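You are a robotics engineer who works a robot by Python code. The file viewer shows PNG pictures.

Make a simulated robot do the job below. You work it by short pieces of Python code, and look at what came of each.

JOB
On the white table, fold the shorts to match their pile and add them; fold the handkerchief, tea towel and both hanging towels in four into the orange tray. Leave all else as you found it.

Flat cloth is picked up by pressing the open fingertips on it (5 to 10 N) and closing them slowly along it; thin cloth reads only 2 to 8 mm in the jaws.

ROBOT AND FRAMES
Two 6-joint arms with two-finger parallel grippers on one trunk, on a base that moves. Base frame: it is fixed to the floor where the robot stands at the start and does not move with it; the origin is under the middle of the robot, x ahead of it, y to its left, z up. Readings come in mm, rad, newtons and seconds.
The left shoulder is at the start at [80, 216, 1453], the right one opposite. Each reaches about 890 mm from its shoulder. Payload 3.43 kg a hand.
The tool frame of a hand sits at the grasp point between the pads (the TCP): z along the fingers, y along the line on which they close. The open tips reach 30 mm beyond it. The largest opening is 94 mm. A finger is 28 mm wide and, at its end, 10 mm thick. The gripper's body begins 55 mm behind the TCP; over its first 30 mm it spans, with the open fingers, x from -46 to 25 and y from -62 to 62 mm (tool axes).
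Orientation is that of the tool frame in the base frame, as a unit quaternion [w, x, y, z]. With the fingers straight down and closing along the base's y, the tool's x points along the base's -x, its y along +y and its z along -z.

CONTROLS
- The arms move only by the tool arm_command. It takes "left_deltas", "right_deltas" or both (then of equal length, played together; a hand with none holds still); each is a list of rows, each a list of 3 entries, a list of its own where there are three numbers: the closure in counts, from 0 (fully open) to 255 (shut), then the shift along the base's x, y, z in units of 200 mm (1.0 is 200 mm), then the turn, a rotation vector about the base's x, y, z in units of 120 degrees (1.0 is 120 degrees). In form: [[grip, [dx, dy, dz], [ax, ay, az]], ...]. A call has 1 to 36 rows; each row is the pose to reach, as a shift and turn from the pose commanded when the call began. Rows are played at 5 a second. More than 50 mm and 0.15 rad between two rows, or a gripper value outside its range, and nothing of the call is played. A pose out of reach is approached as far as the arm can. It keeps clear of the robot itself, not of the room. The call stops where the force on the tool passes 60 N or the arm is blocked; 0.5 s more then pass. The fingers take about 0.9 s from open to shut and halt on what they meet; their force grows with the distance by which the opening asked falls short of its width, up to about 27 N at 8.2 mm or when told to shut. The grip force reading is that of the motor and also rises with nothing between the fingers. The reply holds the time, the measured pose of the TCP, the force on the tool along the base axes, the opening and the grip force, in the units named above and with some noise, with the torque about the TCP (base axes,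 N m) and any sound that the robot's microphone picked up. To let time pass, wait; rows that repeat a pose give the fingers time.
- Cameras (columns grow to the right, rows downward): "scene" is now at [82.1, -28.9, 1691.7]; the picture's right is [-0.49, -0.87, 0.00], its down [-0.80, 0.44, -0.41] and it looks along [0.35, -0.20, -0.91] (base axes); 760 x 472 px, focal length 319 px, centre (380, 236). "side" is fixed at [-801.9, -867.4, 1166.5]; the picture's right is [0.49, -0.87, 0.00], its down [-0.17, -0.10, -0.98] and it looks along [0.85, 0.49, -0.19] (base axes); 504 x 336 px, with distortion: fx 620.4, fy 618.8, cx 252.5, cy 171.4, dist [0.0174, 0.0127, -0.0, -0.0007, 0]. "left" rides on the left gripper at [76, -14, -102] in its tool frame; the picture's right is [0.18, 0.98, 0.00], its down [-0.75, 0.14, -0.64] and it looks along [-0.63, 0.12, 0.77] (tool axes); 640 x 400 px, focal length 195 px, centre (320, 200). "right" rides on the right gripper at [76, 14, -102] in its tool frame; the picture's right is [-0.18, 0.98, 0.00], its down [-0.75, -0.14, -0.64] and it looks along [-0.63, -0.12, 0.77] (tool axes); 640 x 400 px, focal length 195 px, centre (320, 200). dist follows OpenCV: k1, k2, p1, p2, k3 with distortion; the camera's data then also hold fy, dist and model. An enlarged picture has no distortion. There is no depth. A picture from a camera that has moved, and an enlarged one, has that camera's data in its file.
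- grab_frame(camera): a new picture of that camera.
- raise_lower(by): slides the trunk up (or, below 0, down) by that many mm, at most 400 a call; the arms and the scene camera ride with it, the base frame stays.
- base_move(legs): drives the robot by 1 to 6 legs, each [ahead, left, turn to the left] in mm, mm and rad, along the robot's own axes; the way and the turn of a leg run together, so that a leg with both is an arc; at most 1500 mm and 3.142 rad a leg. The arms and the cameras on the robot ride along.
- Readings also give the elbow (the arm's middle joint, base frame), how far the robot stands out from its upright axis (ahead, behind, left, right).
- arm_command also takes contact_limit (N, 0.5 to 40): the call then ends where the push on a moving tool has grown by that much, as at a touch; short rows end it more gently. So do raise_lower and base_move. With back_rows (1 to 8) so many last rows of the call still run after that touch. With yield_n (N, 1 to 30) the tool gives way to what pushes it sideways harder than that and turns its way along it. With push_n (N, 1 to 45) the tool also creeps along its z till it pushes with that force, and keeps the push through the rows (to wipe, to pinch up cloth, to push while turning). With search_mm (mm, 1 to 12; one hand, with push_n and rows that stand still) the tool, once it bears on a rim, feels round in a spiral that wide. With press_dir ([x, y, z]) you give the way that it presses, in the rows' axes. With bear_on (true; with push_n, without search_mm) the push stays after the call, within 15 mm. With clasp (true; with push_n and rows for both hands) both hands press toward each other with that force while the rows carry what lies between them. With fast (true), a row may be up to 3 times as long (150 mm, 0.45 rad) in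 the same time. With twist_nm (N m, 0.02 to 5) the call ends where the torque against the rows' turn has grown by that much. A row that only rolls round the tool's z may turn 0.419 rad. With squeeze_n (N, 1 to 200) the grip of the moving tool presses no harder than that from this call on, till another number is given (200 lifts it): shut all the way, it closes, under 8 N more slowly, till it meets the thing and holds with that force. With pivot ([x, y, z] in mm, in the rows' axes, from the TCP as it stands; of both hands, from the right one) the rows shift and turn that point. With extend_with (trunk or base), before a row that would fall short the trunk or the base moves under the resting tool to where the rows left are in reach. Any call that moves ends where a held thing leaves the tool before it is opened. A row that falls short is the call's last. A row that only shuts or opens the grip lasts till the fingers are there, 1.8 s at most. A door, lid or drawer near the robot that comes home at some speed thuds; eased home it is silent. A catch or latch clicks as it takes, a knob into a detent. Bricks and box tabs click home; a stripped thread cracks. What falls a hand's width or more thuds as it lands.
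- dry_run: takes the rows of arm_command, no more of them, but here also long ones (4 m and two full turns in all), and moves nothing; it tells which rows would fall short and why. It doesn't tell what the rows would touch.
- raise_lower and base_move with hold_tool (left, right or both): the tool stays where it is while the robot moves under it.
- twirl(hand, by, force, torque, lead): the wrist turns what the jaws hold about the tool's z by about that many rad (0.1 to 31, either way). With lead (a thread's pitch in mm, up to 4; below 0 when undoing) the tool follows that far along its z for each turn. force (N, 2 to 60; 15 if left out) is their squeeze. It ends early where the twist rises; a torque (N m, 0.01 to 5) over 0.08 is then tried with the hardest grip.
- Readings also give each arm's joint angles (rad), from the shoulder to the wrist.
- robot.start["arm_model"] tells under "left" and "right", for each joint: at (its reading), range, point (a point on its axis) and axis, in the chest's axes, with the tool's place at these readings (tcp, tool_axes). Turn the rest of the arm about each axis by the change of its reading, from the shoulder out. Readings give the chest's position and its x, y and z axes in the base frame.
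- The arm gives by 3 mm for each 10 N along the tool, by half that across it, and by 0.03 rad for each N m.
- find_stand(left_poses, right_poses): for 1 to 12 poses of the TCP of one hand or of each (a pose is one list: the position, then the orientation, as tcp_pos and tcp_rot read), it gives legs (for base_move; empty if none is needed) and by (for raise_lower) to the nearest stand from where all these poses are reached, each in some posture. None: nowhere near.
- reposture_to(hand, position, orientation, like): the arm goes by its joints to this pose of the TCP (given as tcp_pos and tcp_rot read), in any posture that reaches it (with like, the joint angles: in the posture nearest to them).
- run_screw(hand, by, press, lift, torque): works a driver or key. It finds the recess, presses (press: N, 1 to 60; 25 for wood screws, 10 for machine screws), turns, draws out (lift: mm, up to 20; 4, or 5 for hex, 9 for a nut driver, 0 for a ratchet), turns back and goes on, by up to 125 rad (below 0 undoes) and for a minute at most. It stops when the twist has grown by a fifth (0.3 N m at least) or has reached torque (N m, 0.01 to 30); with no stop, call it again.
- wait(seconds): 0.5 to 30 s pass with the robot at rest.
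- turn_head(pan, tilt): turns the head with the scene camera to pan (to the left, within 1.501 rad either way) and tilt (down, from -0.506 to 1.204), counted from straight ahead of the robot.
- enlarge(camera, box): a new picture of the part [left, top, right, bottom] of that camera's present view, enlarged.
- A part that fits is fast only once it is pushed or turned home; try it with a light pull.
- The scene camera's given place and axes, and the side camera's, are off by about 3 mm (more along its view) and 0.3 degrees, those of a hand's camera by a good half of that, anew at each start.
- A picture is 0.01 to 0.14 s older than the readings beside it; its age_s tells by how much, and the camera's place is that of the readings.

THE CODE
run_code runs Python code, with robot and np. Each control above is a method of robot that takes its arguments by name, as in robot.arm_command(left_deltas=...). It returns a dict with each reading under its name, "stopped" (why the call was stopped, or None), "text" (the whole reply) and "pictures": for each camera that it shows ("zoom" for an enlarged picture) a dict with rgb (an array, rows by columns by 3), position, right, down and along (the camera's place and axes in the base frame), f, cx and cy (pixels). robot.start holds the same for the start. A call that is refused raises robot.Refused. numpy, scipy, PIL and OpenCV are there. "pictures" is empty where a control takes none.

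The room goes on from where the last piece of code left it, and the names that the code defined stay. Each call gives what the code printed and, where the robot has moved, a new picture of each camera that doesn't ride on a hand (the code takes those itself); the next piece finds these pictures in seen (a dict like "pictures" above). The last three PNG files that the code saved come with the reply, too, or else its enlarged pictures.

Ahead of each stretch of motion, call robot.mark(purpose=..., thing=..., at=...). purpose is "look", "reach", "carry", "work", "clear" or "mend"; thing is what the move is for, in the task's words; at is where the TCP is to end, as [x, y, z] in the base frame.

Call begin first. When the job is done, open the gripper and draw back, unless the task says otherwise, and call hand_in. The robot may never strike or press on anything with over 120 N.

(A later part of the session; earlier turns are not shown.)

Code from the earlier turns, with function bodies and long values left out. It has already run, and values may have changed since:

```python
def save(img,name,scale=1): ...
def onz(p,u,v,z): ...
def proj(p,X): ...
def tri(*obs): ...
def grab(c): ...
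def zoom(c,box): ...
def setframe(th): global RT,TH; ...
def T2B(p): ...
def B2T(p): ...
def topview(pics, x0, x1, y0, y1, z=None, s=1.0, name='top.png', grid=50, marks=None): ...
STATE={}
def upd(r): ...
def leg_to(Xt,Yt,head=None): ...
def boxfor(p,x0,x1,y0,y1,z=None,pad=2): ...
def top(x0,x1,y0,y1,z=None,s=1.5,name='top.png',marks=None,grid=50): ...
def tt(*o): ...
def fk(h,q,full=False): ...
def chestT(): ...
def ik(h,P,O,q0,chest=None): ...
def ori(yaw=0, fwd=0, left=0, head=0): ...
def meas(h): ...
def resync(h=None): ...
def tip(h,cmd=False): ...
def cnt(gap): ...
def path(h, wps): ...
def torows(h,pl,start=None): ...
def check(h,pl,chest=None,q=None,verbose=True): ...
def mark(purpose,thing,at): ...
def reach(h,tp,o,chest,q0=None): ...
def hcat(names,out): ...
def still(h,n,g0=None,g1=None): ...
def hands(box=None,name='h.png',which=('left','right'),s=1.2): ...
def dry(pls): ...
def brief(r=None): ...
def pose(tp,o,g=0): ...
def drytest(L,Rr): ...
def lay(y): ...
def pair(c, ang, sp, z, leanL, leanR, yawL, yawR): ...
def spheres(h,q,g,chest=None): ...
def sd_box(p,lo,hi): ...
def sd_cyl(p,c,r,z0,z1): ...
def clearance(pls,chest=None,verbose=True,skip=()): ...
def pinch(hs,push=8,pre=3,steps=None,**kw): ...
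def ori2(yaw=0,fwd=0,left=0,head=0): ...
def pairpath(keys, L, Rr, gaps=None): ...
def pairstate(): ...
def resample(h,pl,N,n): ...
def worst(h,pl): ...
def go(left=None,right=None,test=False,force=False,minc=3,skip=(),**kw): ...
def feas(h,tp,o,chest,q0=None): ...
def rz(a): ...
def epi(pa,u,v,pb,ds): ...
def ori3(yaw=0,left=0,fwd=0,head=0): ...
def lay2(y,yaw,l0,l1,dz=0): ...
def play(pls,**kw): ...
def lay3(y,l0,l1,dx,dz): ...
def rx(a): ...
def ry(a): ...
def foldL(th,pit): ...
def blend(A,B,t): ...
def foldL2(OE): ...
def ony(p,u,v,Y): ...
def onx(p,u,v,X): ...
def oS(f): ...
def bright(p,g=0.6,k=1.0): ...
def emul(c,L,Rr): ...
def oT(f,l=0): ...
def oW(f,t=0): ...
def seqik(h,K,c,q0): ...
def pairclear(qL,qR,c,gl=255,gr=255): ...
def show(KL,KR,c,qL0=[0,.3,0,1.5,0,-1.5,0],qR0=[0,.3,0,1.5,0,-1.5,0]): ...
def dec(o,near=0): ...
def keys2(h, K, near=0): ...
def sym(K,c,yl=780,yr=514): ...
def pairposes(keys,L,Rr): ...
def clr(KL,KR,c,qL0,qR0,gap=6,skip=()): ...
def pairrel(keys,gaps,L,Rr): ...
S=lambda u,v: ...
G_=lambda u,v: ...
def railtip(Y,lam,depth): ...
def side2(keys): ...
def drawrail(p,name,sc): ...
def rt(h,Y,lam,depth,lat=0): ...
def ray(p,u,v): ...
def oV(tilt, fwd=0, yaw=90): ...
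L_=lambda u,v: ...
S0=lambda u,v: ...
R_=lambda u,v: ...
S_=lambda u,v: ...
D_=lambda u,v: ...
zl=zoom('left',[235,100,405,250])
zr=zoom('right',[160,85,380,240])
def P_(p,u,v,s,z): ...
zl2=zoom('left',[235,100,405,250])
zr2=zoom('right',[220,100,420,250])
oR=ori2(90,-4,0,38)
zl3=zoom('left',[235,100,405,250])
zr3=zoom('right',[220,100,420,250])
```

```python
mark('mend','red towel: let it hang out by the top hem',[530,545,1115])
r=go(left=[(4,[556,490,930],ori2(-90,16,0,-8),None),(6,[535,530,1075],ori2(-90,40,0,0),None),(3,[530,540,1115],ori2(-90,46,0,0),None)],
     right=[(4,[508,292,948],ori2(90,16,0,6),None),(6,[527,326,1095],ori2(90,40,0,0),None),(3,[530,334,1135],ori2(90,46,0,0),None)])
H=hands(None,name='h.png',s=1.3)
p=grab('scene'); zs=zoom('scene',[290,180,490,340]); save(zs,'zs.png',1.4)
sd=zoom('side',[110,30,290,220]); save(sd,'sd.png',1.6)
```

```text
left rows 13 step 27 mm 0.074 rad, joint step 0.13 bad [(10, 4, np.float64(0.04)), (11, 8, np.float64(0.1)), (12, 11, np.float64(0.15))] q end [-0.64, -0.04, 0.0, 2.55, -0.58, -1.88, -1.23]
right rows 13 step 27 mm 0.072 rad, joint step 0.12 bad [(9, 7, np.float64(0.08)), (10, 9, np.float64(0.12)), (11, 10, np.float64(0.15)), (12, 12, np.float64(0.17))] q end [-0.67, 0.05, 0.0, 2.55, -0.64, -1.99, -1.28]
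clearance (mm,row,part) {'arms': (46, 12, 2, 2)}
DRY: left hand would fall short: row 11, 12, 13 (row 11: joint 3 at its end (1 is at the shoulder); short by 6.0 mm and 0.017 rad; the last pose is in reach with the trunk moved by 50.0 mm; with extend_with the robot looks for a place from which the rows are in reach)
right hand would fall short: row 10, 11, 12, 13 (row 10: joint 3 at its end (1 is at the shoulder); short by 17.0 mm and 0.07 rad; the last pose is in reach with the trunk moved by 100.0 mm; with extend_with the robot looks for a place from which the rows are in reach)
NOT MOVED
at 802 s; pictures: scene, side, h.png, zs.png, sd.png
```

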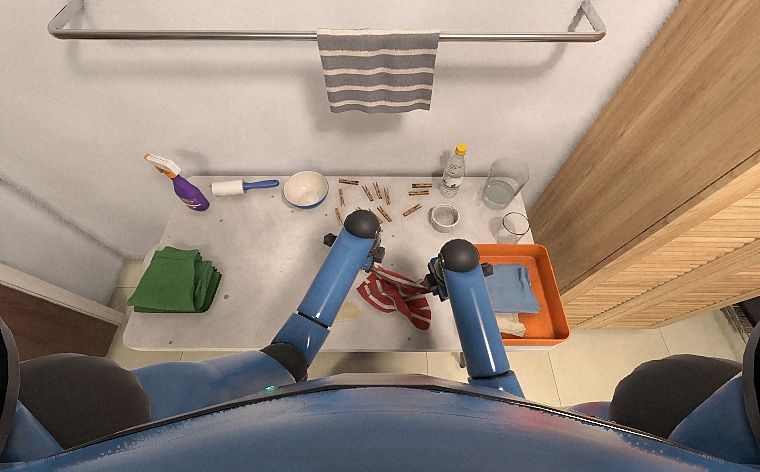

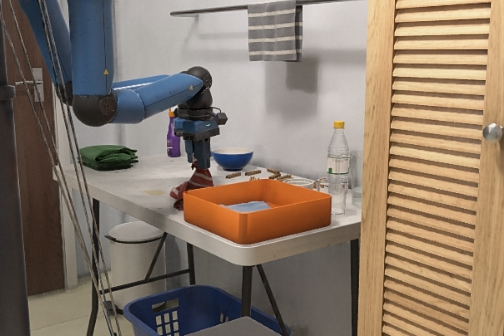

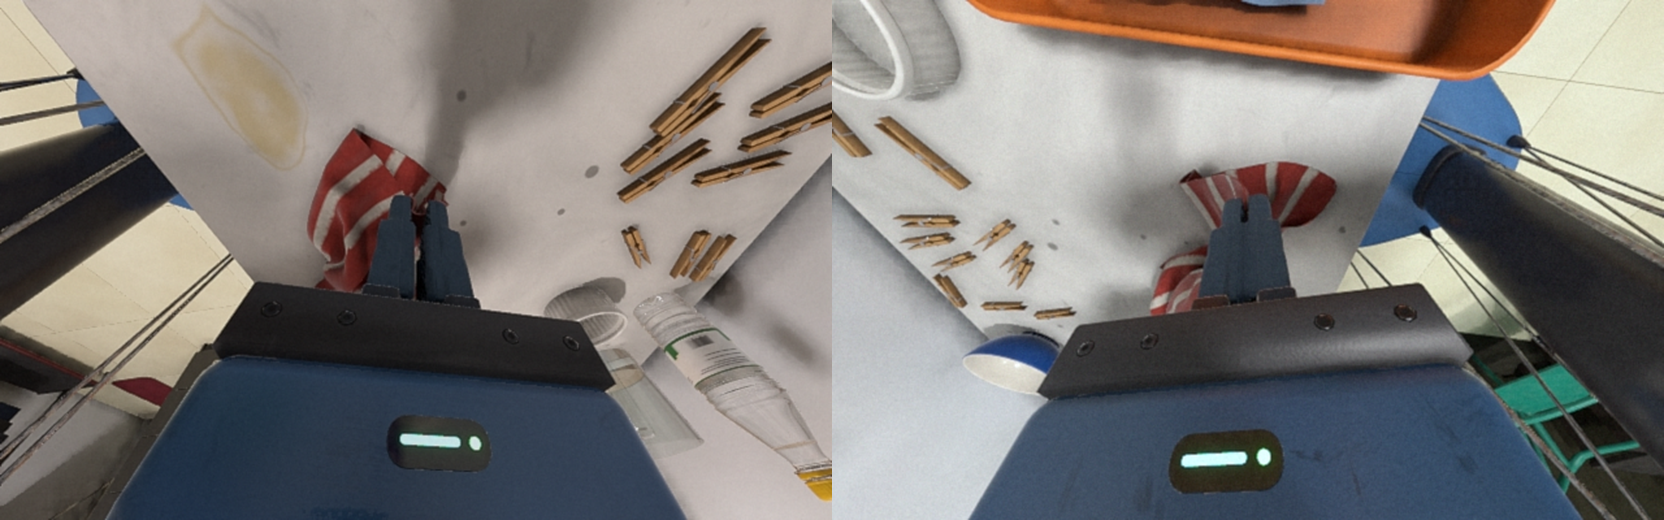

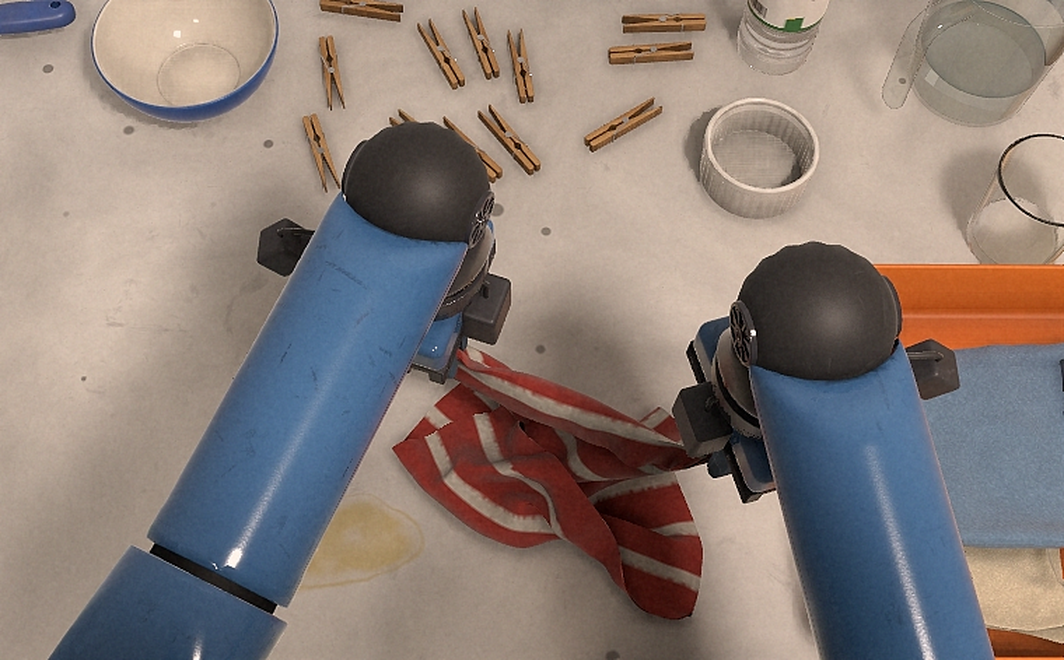

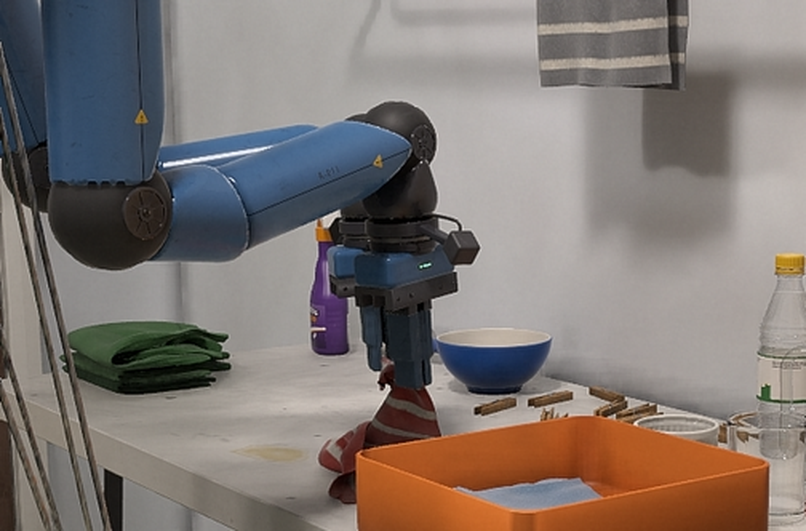

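```python
c0=chestT(); print(c0)
def poses(keys,Yc=440,sp=206):
    KL=[([x,Yc+sp/2,z-20],ori2(-90,l,0)) for x,z,l in keys]; KR=[([x,Yc-sp/2,z],ori2(90,l,0)) for x,z,l in keys]
    return KL,KR
qL=STATE['left_joint angles']; qR=STATE['right_joint angles']
for dz in (0,100,150):
    print('trunk',dz)
    for keys in ([(470,1030,20),(460,1135,20),(460,1135,30),(420,1100,15),(420,1100,25),(640,930,30),(560,860,36),(470,785,40),(440,775,10)],):
        KL,KR=poses(keys); show(KL,KR,c0+[0,0,dz],qL,qR)
print(robot.start['arm_model']['left'])
```

```text
[ 103.15  432.14 1407.2 ]
trunk 0
   L [-0.47 -0.18  2.49 -0.17 -1.99 -1.2 ] 0 0.00 | R [-0.53 -0.16  2.53 -0.2  -1.99 -1.16] 2 0.07 | arms 115
   L [-0.84 -0.1   2.55 -0.81 -1.99 -1.2 ] 35 0.47 | R [-0.92 -0.05  2.55 -0.91 -1.99 -1.2 ] 35 0.53 | arms -16
   L [-0.91 -0.11  2.55 -0.9  -1.99 -1.15] 29 0.40 | R [-0.98 -0.07  2.55 -0.99 -1.99 -1.16] 29 0.45 | arms -31
   L [-0.91 -0.23  2.55 -0.73 -1.99 -1.05] 41 0.45 | R [-1.01 -0.19  2.55 -0.85 -1.99 -1.04] 41 0.54 | arms -6
   L [-1.01 -0.25  2.55 -0.85 -1.99 -0.98] 32 0.40 | R [-1.09 -0.21  2.55 -0.95 -1.99 -0.98] 33 0.46 | arms -21
   L [-0.3   0.02  1.88 -0.15 -1.4  -1.28] 0 0.00 | R [-0.34  0.04  1.92 -0.17 -1.46 -1.25] 0 0.00 | arms 113
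   L [-0.41 -0.26  1.89 -0.27 -1.06 -1.09] 0 0.00 | R [-0.47 -0.25  1.94 -0.3  -1.14 -1.06] 0 0.00 | arms 113
   L [-0.66 -0.45  1.75 -0.58 -0.8  -0.61] 0 0.00 | R [-0.72 -0.44  1.82 -0.58 -0.9  -0.59] 0 0.00 | arms 113
   L [-0.45 -0.3   1.79 -0.08 -1.33 -1.11] 0 0.00 | R [-0.51 -0.29  1.84 -0.09 -1.4  -1.05] 0 0.00 | arms 113
trunk 100
   L [-0.47 -0.32  2.26 -0.16 -1.62 -1.13] 0 0.00 | R [-0.53 -0.28  2.29 -0.17 -1.71 -1.09] 0 0.00 | arms 113
   L [-0.49 -0.21  2.53 -0.18 -1.99 -1.18] 0 0.02 | R [-0.57 -0.18  2.55 -0.23 -1.99 -1.14] 6 0.07 | arms 113
   L [-0.6  -0.31  2.55 -0.31 -1.8  -1.1 ] 2 0.03 | R [-0.68 -0.21  2.55 -0.38 -1.94 -1.09] 5 0.06 | arms 101
   L [-0.54 -0.31  2.5  -0.14 -1.97 -1.11] 0 0.00 | R [-0.6  -0.28  2.54 -0.16 -1.99 -1.06] 1 0.05 | arms 115
   L [-0.65 -0.43  2.54 -0.26 -1.74 -1.01] 0 0.00 | R [-0.74 -0.34  2.55 -0.32 -1.89 -0.98] 3 0.03 | arms 109
   L [-0.3   0.    1.59 -0.17 -1.09 -1.23] 0 0.00 | R [-0.34  0.01  1.64 -0.18 -1.16 -1.2 ] 0 0.00 | arms 113
   L [-0.41 -0.2   1.52 -0.35 -0.76 -0.97] 0 0.00 | R [-0.47 -0.21  1.59 -0.36 -0.84 -0.94] 0 0.00 | arms 113
   L [-0.66 -0.3   1.29 -0.83 -0.56 -0.29] 0 0.00 | R [-0.72 -0.32  1.38 -0.77 -0.66 -0.32] 0 0.00 | arms 113
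   L [-0.45 -0.2   1.37 -0.09 -1.01 -1.08] 0 0.00 | R [-0.51 -0.21  1.45 -0.1  -1.09 -1.02] 0 0.00 | arms 113
trunk 150
   L [-0.47 -0.34  2.11 -0.16 -1.46 -1.11] 0 0.00 | R [-0.53 -0.31  2.16 -0.17 -1.54 -1.06] 0 0.00 | arms 113
   L [-0.49 -0.28  2.41 -0.17 -1.81 -1.15] 0 0.00 | R [-0.55 -0.23  2.44 -0.19 -1.9  -1.11] 0 0.00 | arms 113
   L [-0.58 -0.41  2.44 -0.28 -1.58 -1.06] 0 0.00 | R [-0.65 -0.35  2.47 -0.31 -1.68 -1.03] 0 0.00 | arms 113
   L [-0.54 -0.38  2.38 -0.14 -1.78 -1.08] 0 0.00 | R [-0.6  -0.33  2.41 -0.15 -1.87 -1.03] 0 0.00 | arms 113
   L [-0.65 -0.49  2.41 -0.26 -1.56 -0.96] 0 0.00 | R [-0.72 -0.44  2.44 -0.28 -1.66 -0.93] 0 0.00 | arms 113
   L [-0.3   0.03  1.4  -0.19 -0.93 -1.2 ] 0 0.00 | R [-0.34  0.03  1.46 -0.2  -1.   -1.16] 0 0.00 | arms 113
   L [-0.41 -0.14  1.29 -0.43 -0.61 -0.87] 0 0.00 | R [-0.47 -0.15  1.37 -0.43 -0.69 -0.85] 0 0.00 | arms 113
   L [-0.66 -0.18  0.97 -1.12 -0.45  0.04] 0 0.00 | R [-0.73 -0.21  1.1  -0.98 -0.54 -0.07] 0 0.00 | arms 113
   L [-0.45 -0.11  1.1  -0.1  -0.83 -1.06] 0 0.00 | R [-0.51 -0.13  1.2  -0.11 -0.91 -1.  ] 0 0.00 | arms 113
{'at': [-0.47002, 0.19618, 0.0, 1.5317, 0.00017, -1.7284, 0.47019], 'range': [[-1.8675, 1.8675], [-1.15192, 2.16421], [0.0, 0.0], [0.03491, 2.56563], [-2.86234, 2.86234], [-2.00713, 2.00713], [-3.00197, 3.00197]], 'point': [[79.7, 215.7, 102.1], [79.8, 215.7, 0.2], [98.7, 206.1, -106.4], [175.2, 167.3, -348.0], [269.8, 119.2, -368.7], [460.0, 22.6, -334.9], [459.9, 22.6, -404.9]], 'axis': [[-0.0002, 0.0001, 1.0], [-0.4529, -0.8916, 0.0], [0.0, 0.0, 0.0], [-0.4529, -0.8916, 0.0], [-0.8806, 0.4473, -0.1565], [-0.4529, -0.8915, 0.0002], [0.0004, 0.0, 1.0]], 'slides': [False, False, False, False, False, False, False], 'tcp': [459.9, 22.6, -539.9], 'tool_axes': [[-1.0, -0.0001, 0.0004],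 [-0.0001, 1.0, 0.0], [-0.0004, 0.0, -1.0]]}
at 802 s; pictures: none, as the robot has not moved
```

```python
mark('mend','red towel: let it hang out by the top hem',[490,565,1100])
r=go(left=[(4,[545,500,905],ori2(-90,10,0,-15),None),(5,[490,563,972],ori2(-90,18,0,-11),None)],
     right=[(4,[482,306,932],ori2(90,10,0,4),None),(5,[450,364,1004],ori2(90,18,0,-8),None)])
if r:
    r=upd(robot.raise_lower(by=130)); resync(); brief(r)
H=hands(None,name='h.png',s=1.3)
p=grab('scene'); zs=zoom('scene',[270,200,470,360]); save(zs,'zs.png',1.4)
sd=zoom('side',[90,20,290,220]); save(sd,'sd.png',1.6)
```

```text
left rows 9 step 23 mm 0.034 rad, joint step 0.10 bad [] q end [-0.29, -0.2, 0.0, 2.38, -0.03, -1.86, -1.48]
right rows 9 step 23 mm 0.059 rad, joint step 0.10 bad [(7, 1, np.float64(0.03)), (8, 2, np.float64(0.06))] q end [-0.68, -0.17, 0.0, 2.45, -0.26, -1.99, -0.89]
clearance (mm,row,part) {'arms': (94, 0, 3, 3)}
DRY: right hand would fall short: row 8, 9 (row 8: joint 5 at its end (1 is at the shoulder); short by 9.0 mm and 0.017 rad; the last pose is in reach with the trunk moved by 50.0 mm; with extend_with the robot looks for a place from which the rows are in reach)
NOT MOVED
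at 802 s; pictures: scene, side, h.png, zs.png, sd.png
```

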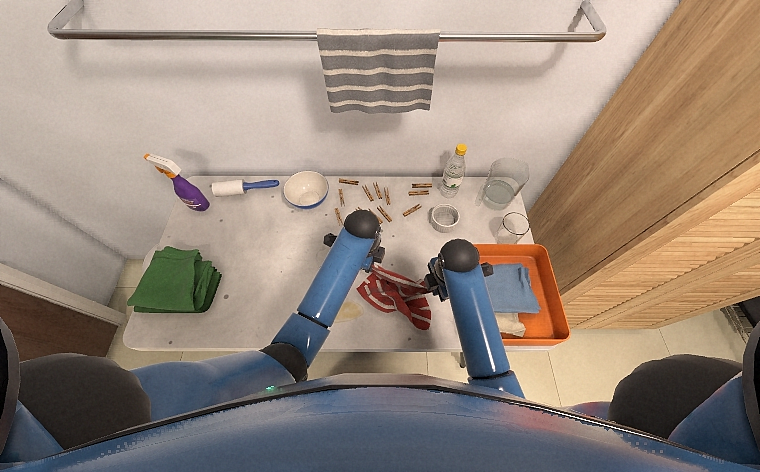

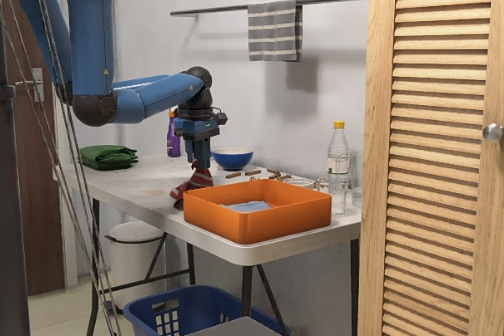

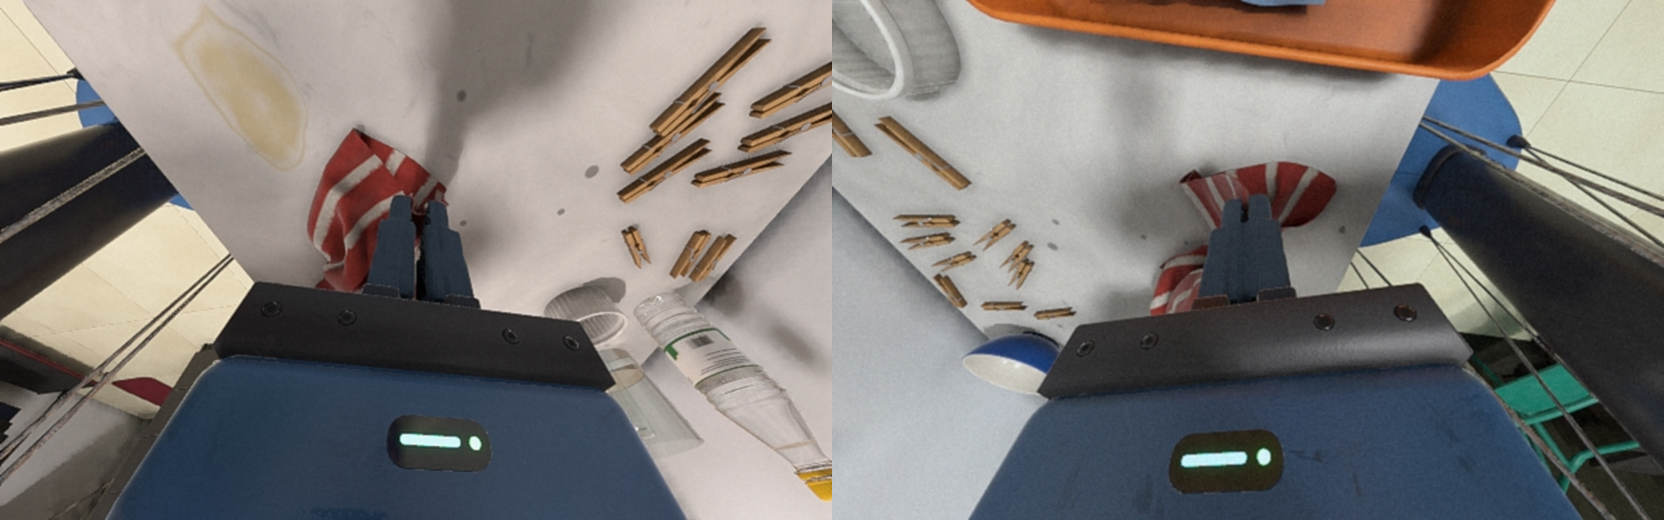

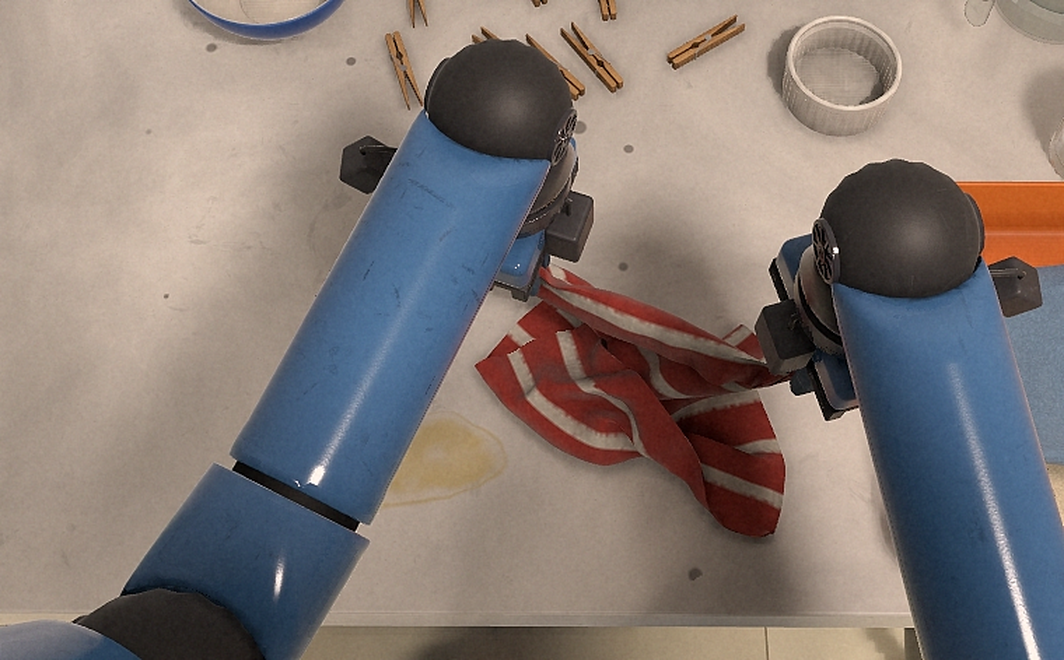

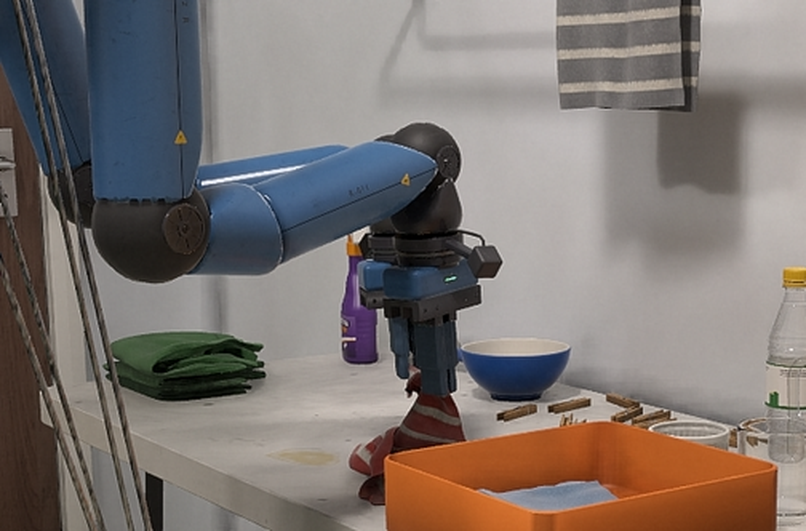

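```python
mark('mend','red towel: let it hang out by the top hem',[490,565,1100])
r=go(left=[(4,[545,500,898],ori2(-90,12,0,-15),None),(5,[490,563,960],ori2(-90,24,0,-11),None)],
     right=[(4,[482,306,925],ori2(90,12,0,4),None),(5,[450,364,992],ori2(90,24,0,-8),None)])
if r:
    r=upd(robot.raise_lower(by=140)); resync(); brief(r)
    H=hands(None,name='h.png',s=1.3)
    p=grab('scene'); zs=zoom('scene',[270,200,470,360]); save(zs,'zs.png',1.4)
    sd=zoom('side',[90,20,290,220]); save(sd,'sd.png',1.6)
```

```text
left rows 9 step 22 mm 0.044 rad, joint step 0.10 bad [] q end [-0.3, -0.3, 0.0, 2.39, -0.05, -1.67, -1.47]
right rows 9 step 21 mm 0.063 rad, joint step 0.10 bad [] q end [-0.75, -0.21, 0.0, 2.43, -0.34, -1.92, -0.85]
clearance (mm,row,part) {'arms': (94, 0, 3, 3)}
t 804.2 stopped None | base [103.83 429.28] dh -0.001 chest z 1407.2
   left tip [489.6  562.89 960.12] F [-0.68 -1.71 -1.3 ] gap 8.9 gf 26.8 q [-0.3, -0.3, 0.0, 2.39, -0.04, -1.67, -1.47]
   right tip [450.76 364.52 991.54] F [ 2.1   0.68 -1.2 ] gap 2.6 gf 26.9 q [-0.75, -0.21, 0.0, 2.43, -0.34, -1.92, -0.85]
t 806.0 stopped None | base [103.83 429.28] dh -0.001 chest z 1508.9
   left tip [ 489.16  562.92 1061.52] F [1.17 0.07 1.2 ] gap 8.9 gf 27.2 q [-0.3, -0.3, 0.0, 2.39, -0.04, -1.67, -1.47]
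   right tip [ 450.18  364.61 1093.44] F [ 0.07  0.35 -0.5 ] gap 2.6 gf 27.0 q [-0.75, -0.21, 0.0, 2.43, -0.34, -1.92, -0.85]
   > right hand out of reach, approached as far as the arm can: row 1
at 808 s; pictures: scene, side, h.png, zs.png, sd.png
```

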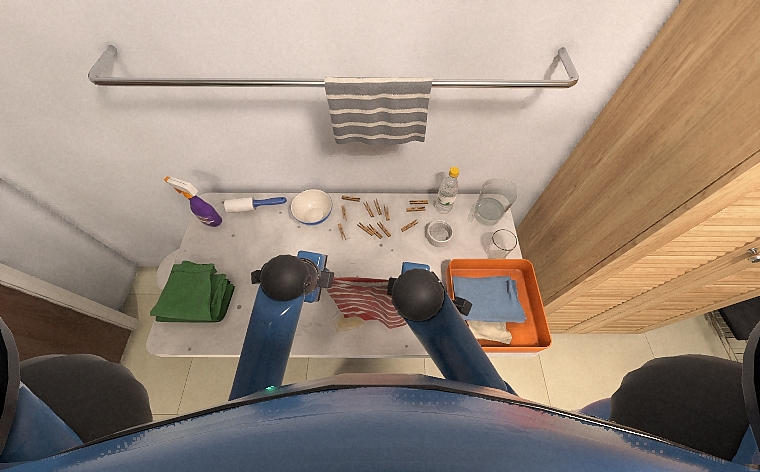

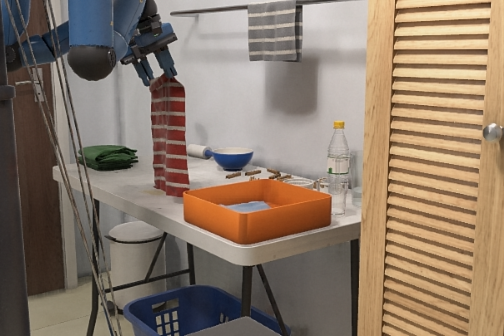

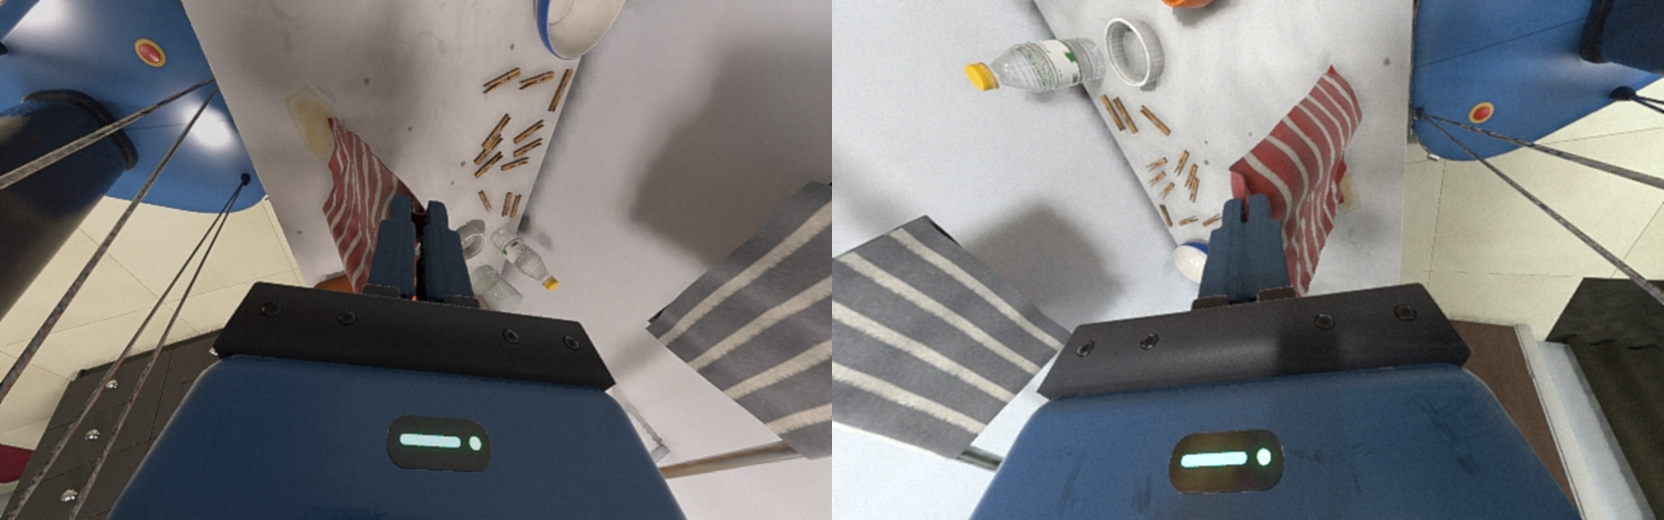

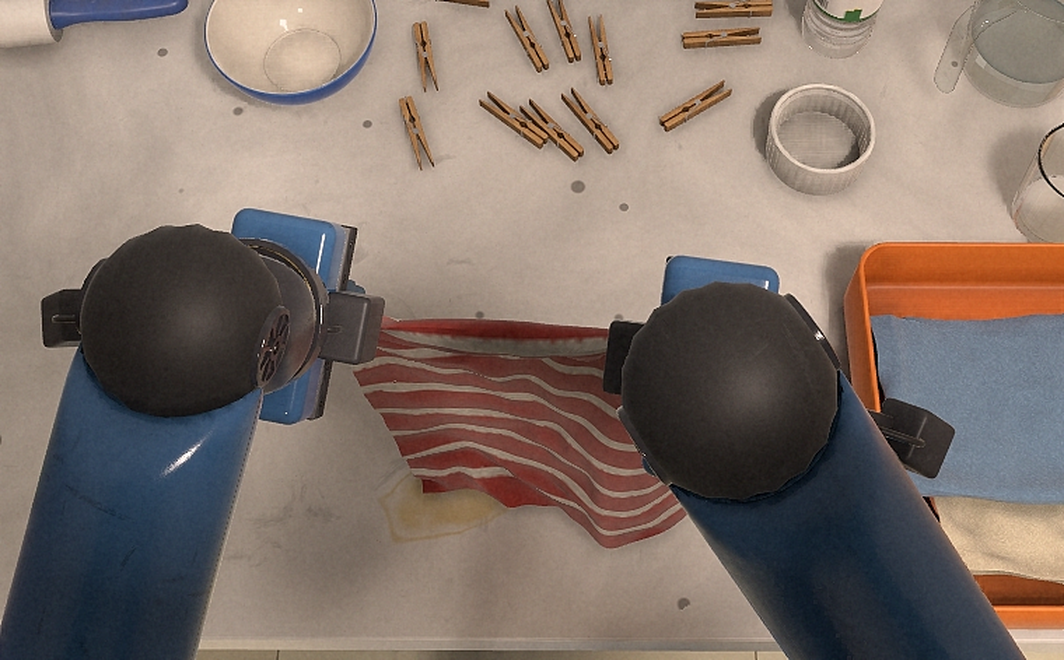

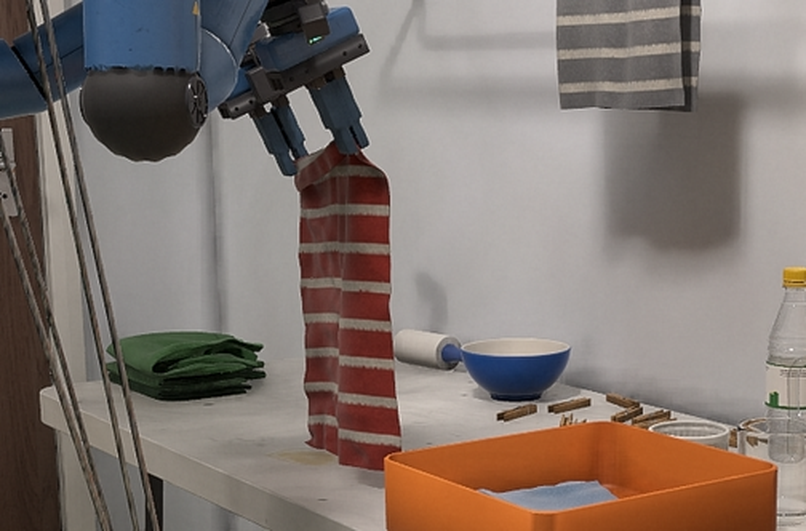

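```python
zl=zoom('left',[215,70,355,240]); save(zl,'zl.png',1.6)
zr=zoom('right',[280,35,440,235]); save(zr,'zr.png',1.6)
sd2=zoom('side',[135,60,215,205]); save(sd2,'sd.png',2.2)
```

```text
at 809 s; pictures: zl.png, zr.png, sd.png
```

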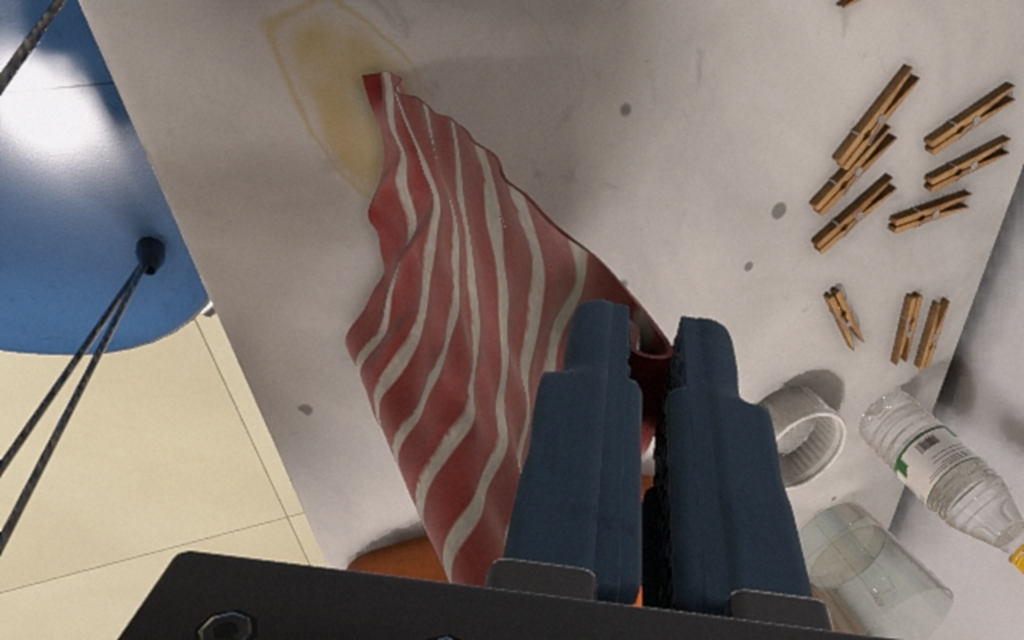

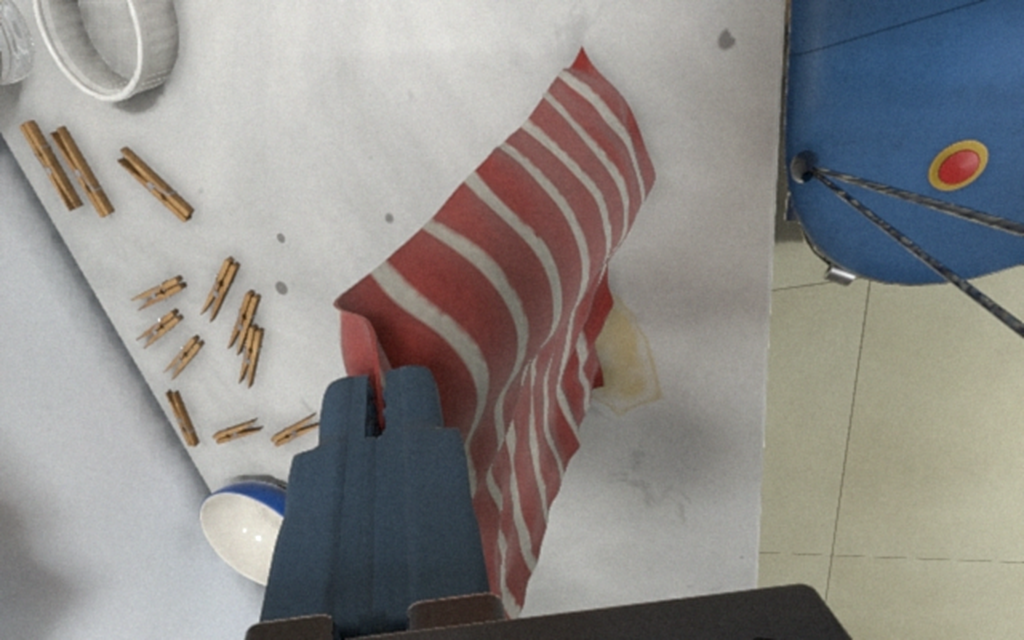

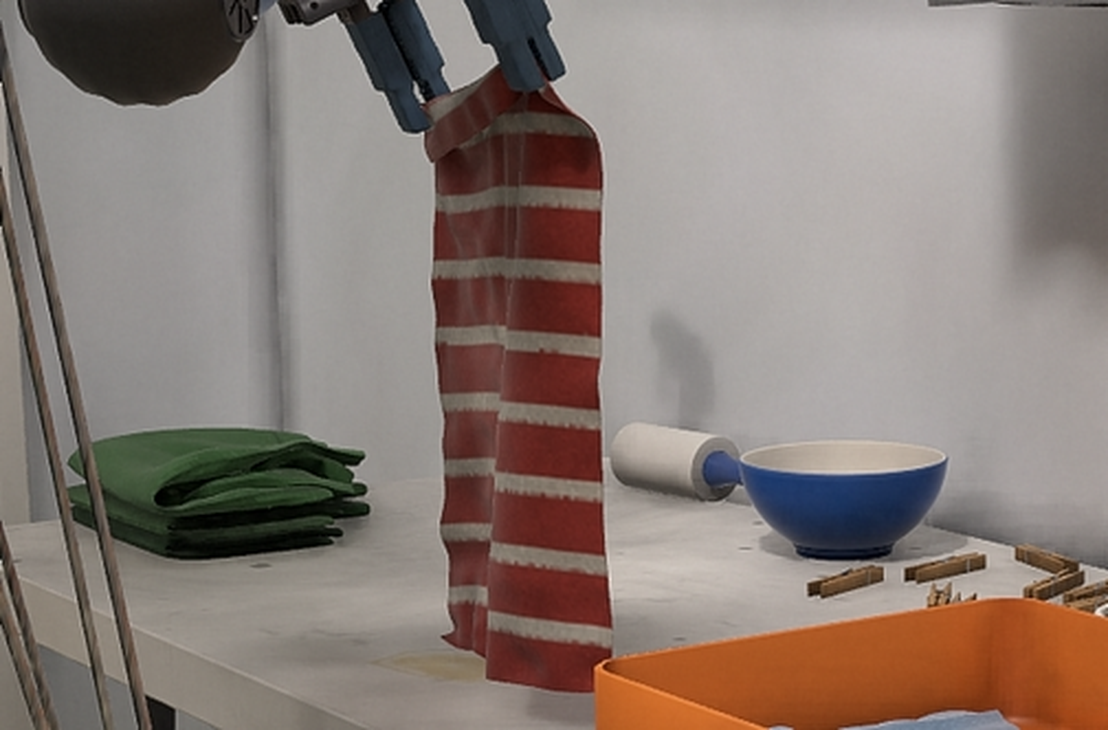

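```python
print('LB corner',tt((zl,362/1.6,75/1.6),(zr,604/1.6,387/1.6),(sd2,441/2.2,637/2.2)))
print('RB corner',P_(zr,583,47,1.6,745),P_(zr,583,47,1.6,755))
print('bulge',tt((zl,346/1.6,343/1.6),(zr,654/1.6,178/1.6),(sd2,486/2.2,679/2.2)))
st_r=[(384,270),(430,226),(470,178),(504,146),(527,124),(547,96),(562,74)]
st_s=[(590,131),(601,203),(600,276),(599,348),(598,420),(602,492),(606,565),(611,638)]
for a,b in zip(st_r,st_s): print('R edge stripe',tt((zr,a[0]/1.6,a[1]/1.6),(sd2,b[0]/2.2,b[1]/2.2)))
print(tip('left'),tip('right'),np.linalg.norm(tip('left')-tip('right')))
```

```text
LB corner (array([473.53, 542.76, 754.25]), [0.9, 2.4, 2.8])
RB corner [462. 328. 745.] [461. 328. 755.]
bulge (array([428.13, 402.8 , 760.46]), [0.7, 1.3, 1.9])
R edge stripe (array([ 459.47,  336.02, 1066.31]), [6.0, 6.0])
R edge stripe (array([ 463.4 ,  336.35, 1027.73]), [7.7, 7.7])
R edge stripe (array([461.44, 333.84, 989.48]), [6.7, 6.7])
R edge stripe (array([459.95, 333.33, 951.06]), [6.3, 6.3])
R edge stripe (array([460.08, 334.14, 912.08]), [5.1, 5.1])
R edge stripe (array([459.9 , 330.92, 873.07]), [5.0, 5.0])
R edge stripe (array([460.57, 328.38, 833.1 ]), [4.4, 4.4])
[ 489.16  562.92 1061.52] [ 450.18  364.61 1093.44] 204.6017520815832
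at 809 s; pictures: none, as the robot has not moved
```

```python
HD=-11.0
eH=np.array([np.cos(np.radians(HD)),np.sin(np.radians(HD)),0]); uH=np.array([-eH[1],eH[0],0])
C0=np.array([470,463.8,0.])
def sp_(h,d,z,lat=0,half=101.5):
    return C0+eH*(d-470)+uH*((half if h=='left' else -half)+lat)+[0,0,z]
def so_(h,lam,hd=None): return ori2(-90 if h=='left' else 90,lam,0,HD if hd is None else hd)
KS=[(4,432,1083,25),(3,458,1062,25),(3,503,1028,26),(4,580,960,28),(4,652,896,31),(2,642,872,32),(3,592,850,30),(3,540,810,24)]
offs=[(0,-26),(0,-24),(0,-22),(0,-20),(0,-19),(2,-18),(8,-15),(14,-9)]
KL=[(n,sp_('left',d+a,z+b),so_('left',l),None) for (n,d,z,l),(a,b) in zip(KS,offs)]
KR=[(n,sp_('right',d,z),so_('right',l,-9),None) for (n,d,z,l) in KS]
go(left=KL,right=KR,test=True)
```

```text
left rows 26 step 29 mm 0.035 rad, joint step 0.12 bad [] q end [-0.27, -0.06, 0.0, 1.33, -0.04, -0.85, -1.47]
right rows 26 step 29 mm 0.035 rad, joint step 0.11 bad [] q end [-0.55, -0.13, 0.0, 1.44, -0.32, -1.0, -0.73]
clearance (mm,row,part) {'arms': (110, 21, 3, 3)}
DRY: every row is in reach
at 809 s; pictures: scene, side
```

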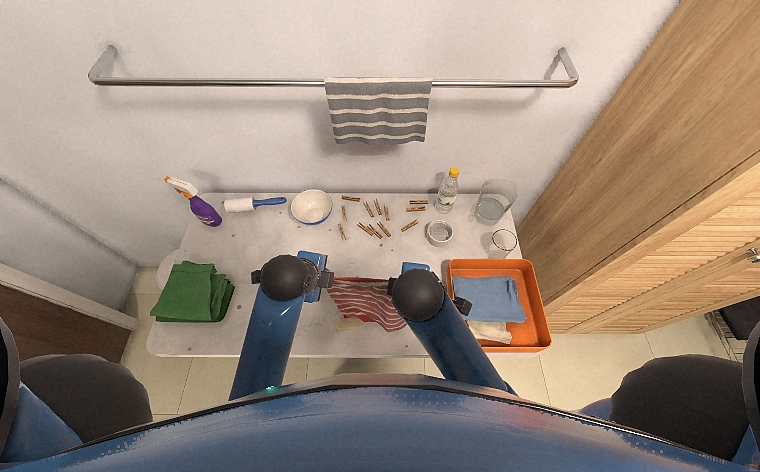

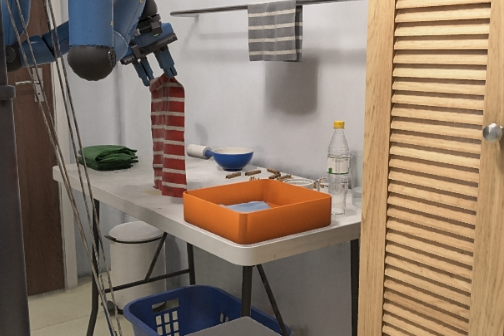

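```python
mark('work','red towel: lay its lower half flat',KL[4][1])
r=go(left=KL[:5],right=KR[:5])
zz=top(370,720,290,640,s=2.2,name='top.png')
H=hands(None,name='h.png',s=1.3)
sd=zoom('side',[130,100,260,210]); save(sd,'sd.png',1.8)
```

```text
left rows 18 step 27 mm 0.013 rad, joint step 0.12 bad [] q end [-0.26, 0.09, 0.0, 1.37, -0.04, -0.92, -1.49]
right rows 18 step 27 mm 0.013 rad, joint step 0.10 bad [] q end [-0.38, -0.0, 0.0, 1.53, -0.31, -1.08, -0.95]
clearance (mm,row,part) {'arms': (111, 17, 3, 3)}
t 812.8 stopped None | base [103.83 429.28] dh -0.001 chest z 1508.9
   left tip [668.13 528.35 877.85] F [ 1.31  1.   -0.9 ] gap 8.9 gf 26.9 q [-0.25, 0.08, 0.0, 1.38, -0.04, -0.92, -1.5]
   right tip [629.16 329.03 896.25] F [-0.38  1.14 -1.2 ] gap 2.6 gf 27.1 q [-0.39, -0.0, 0.0, 1.53, -0.3, -1.07, -0.95]
at 813 s; pictures: scene, side, top.png, h.png, sd.png
```

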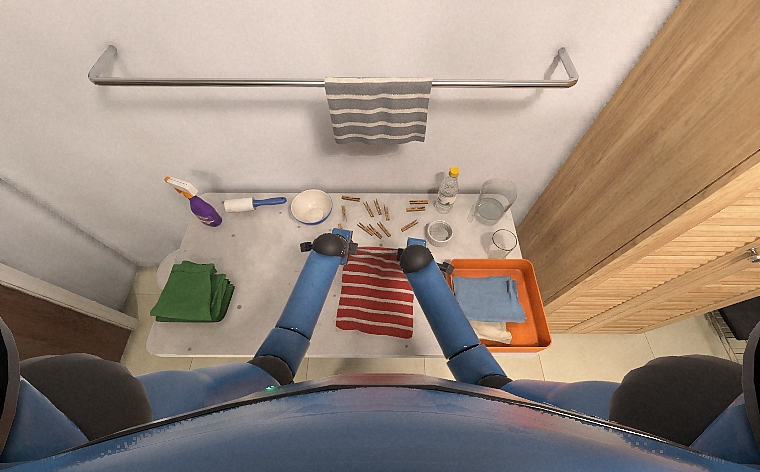

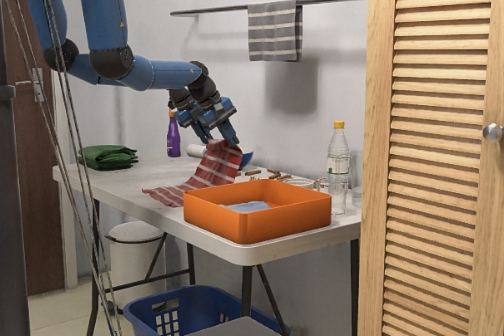

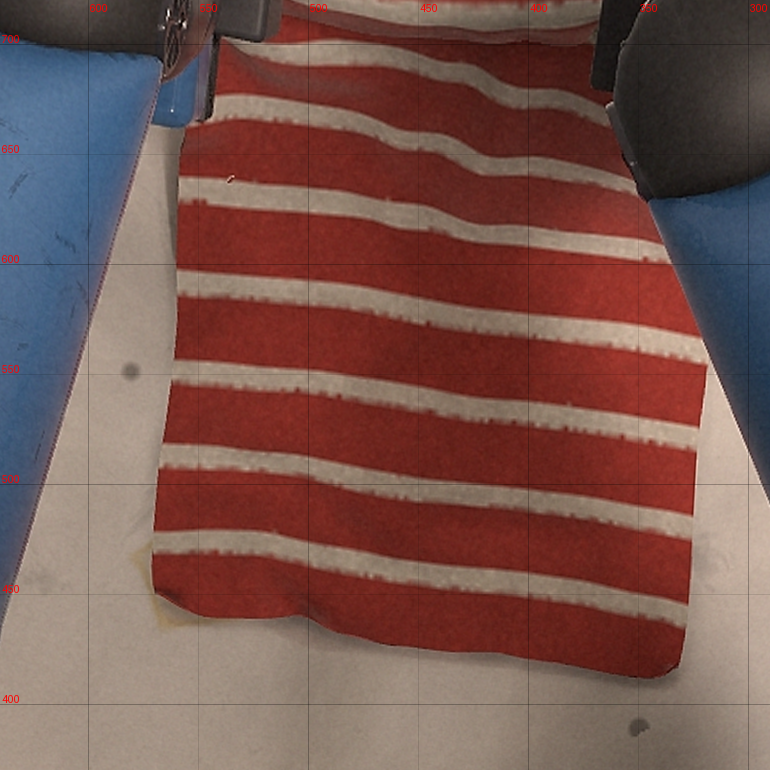

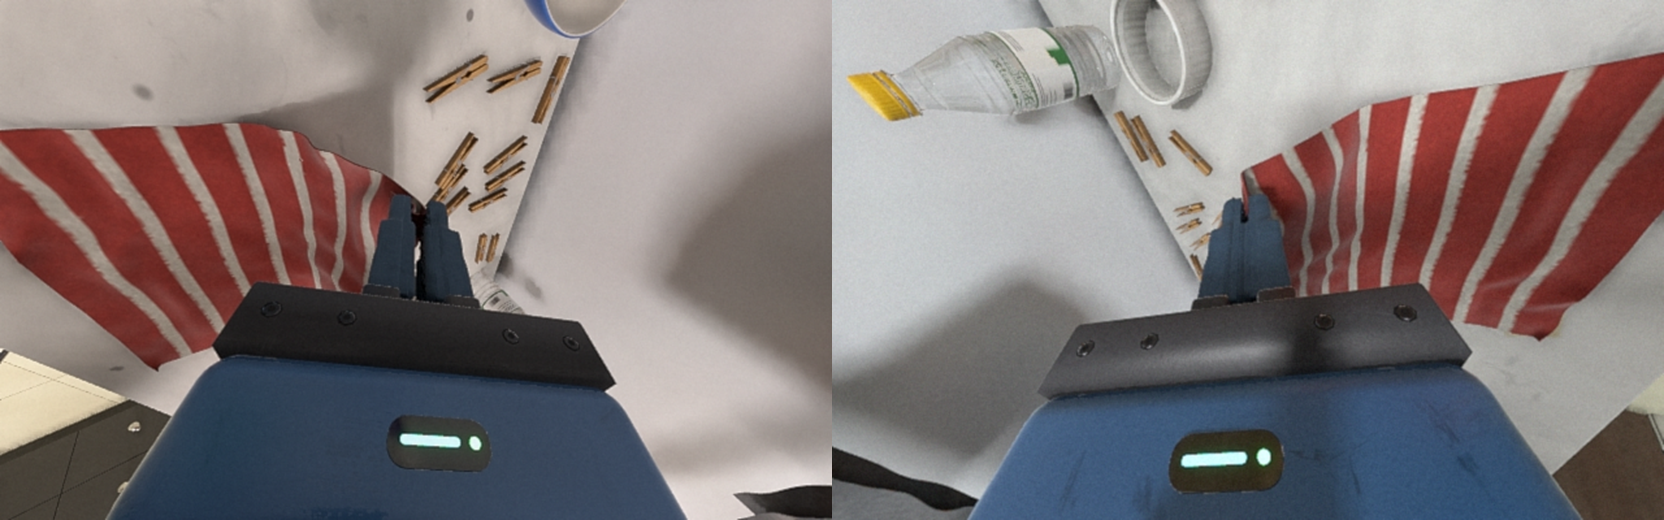

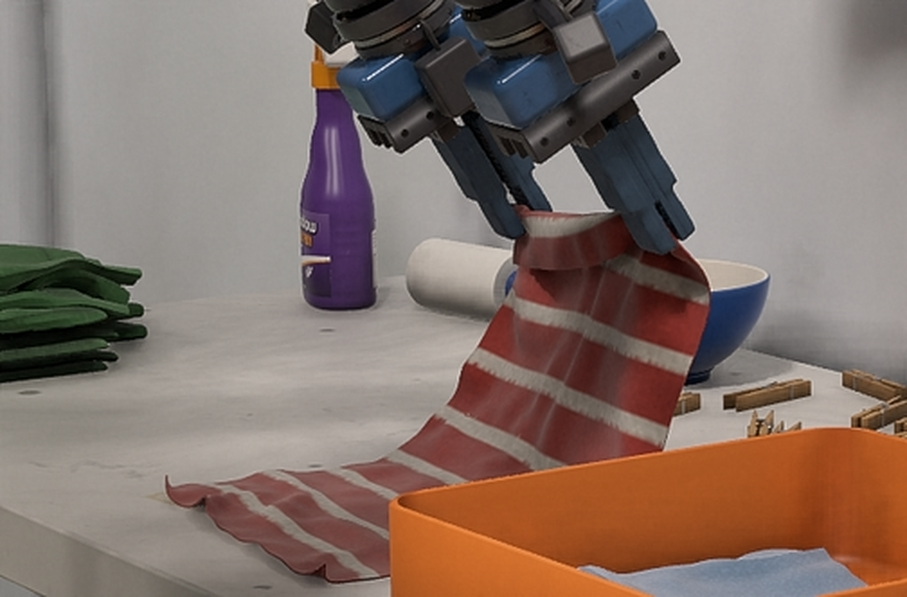

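```python
mark('work','red towel: fold the top half back over the lower half',[511,549,778])
r=upd(robot.raise_lower(by=-115,hold_tool='both')); resync(); brief(r)
KL=[(3,[650,532,858],so_('left',22,-10),None),(4,[590,541,838],so_('left',0,-9),None),(3,[535,547,803],so_('left',-17,-8),None),(2,[512,549,780],so_('left',-24,-8),None)]
KR=[(3,[608,331,876],so_('right',32,-8),None),(4,[548,339,852],so_('right',34,-7),None),(3,[497,344,812],so_('right',38,-6),None),(2,[478,346,788],so_('right',40,-6),None)]
r=go(left=KL,right=KR)
zz=top(370,720,290,640,s=2.2,name='top.png')
H=hands([130,50,510,290],name='h.png',s=1.3)
sd=zoom('side',[130,130,240,210]); save(sd,'sd.png',1.8)
```

```text
t 815.0 stopped None | base [103.83 429.28] dh -0.001 chest z 1393.5
   left tip [668.34 528.81 877.82] F [ 0.91 -0.59  0.9 ] gap 8.9 gf 27.6 q [-0.25, 0.07, 0.0, 1.76, -0.03, -1.29, -1.52]
   right tip [629.18 329.39 896.52] F [ 1.63  1.02 -0.7 ] gap 2.6 gf 26.6 q [-0.39, 0.01, 0.0, 1.89, -0.27, -1.42, -1.05]
left rows 12 step 21 mm 0.099 rad, joint step 0.10 bad [] q end [-0.26, 0.24, 0.0, 1.26, 0.05, -1.93, -1.44]
right rows 12 step 24 mm 0.024 rad, joint step 0.09 bad [] q end [-0.79, -0.4, 0.0, 1.84, -0.61, -1.05, -0.47]
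clearance (mm,row,part) {'arms': (112, 0, 3, 3)}
t 817.9 stopped None | base [103.83 429.28] dh -0.001 chest z 1393.9
   left tip [512.43 548.52 779.96] F [-0.77 -2.51 -0.6 ] gap 8.9 gf 26.4 q [-0.26, 0.24, 0.0, 1.27, 0.05, -1.92, -1.44]
   right tip [477.89 345.76 787.71] F [1.13 0.16 0.4 ] gap 2.6 gf 26.4 q [-0.79, -0.39, 0.0, 1.84, -0.61, -1.05, -0.48]
at 818 s; pictures: scene, side, top.png, h.png, sd.png
```

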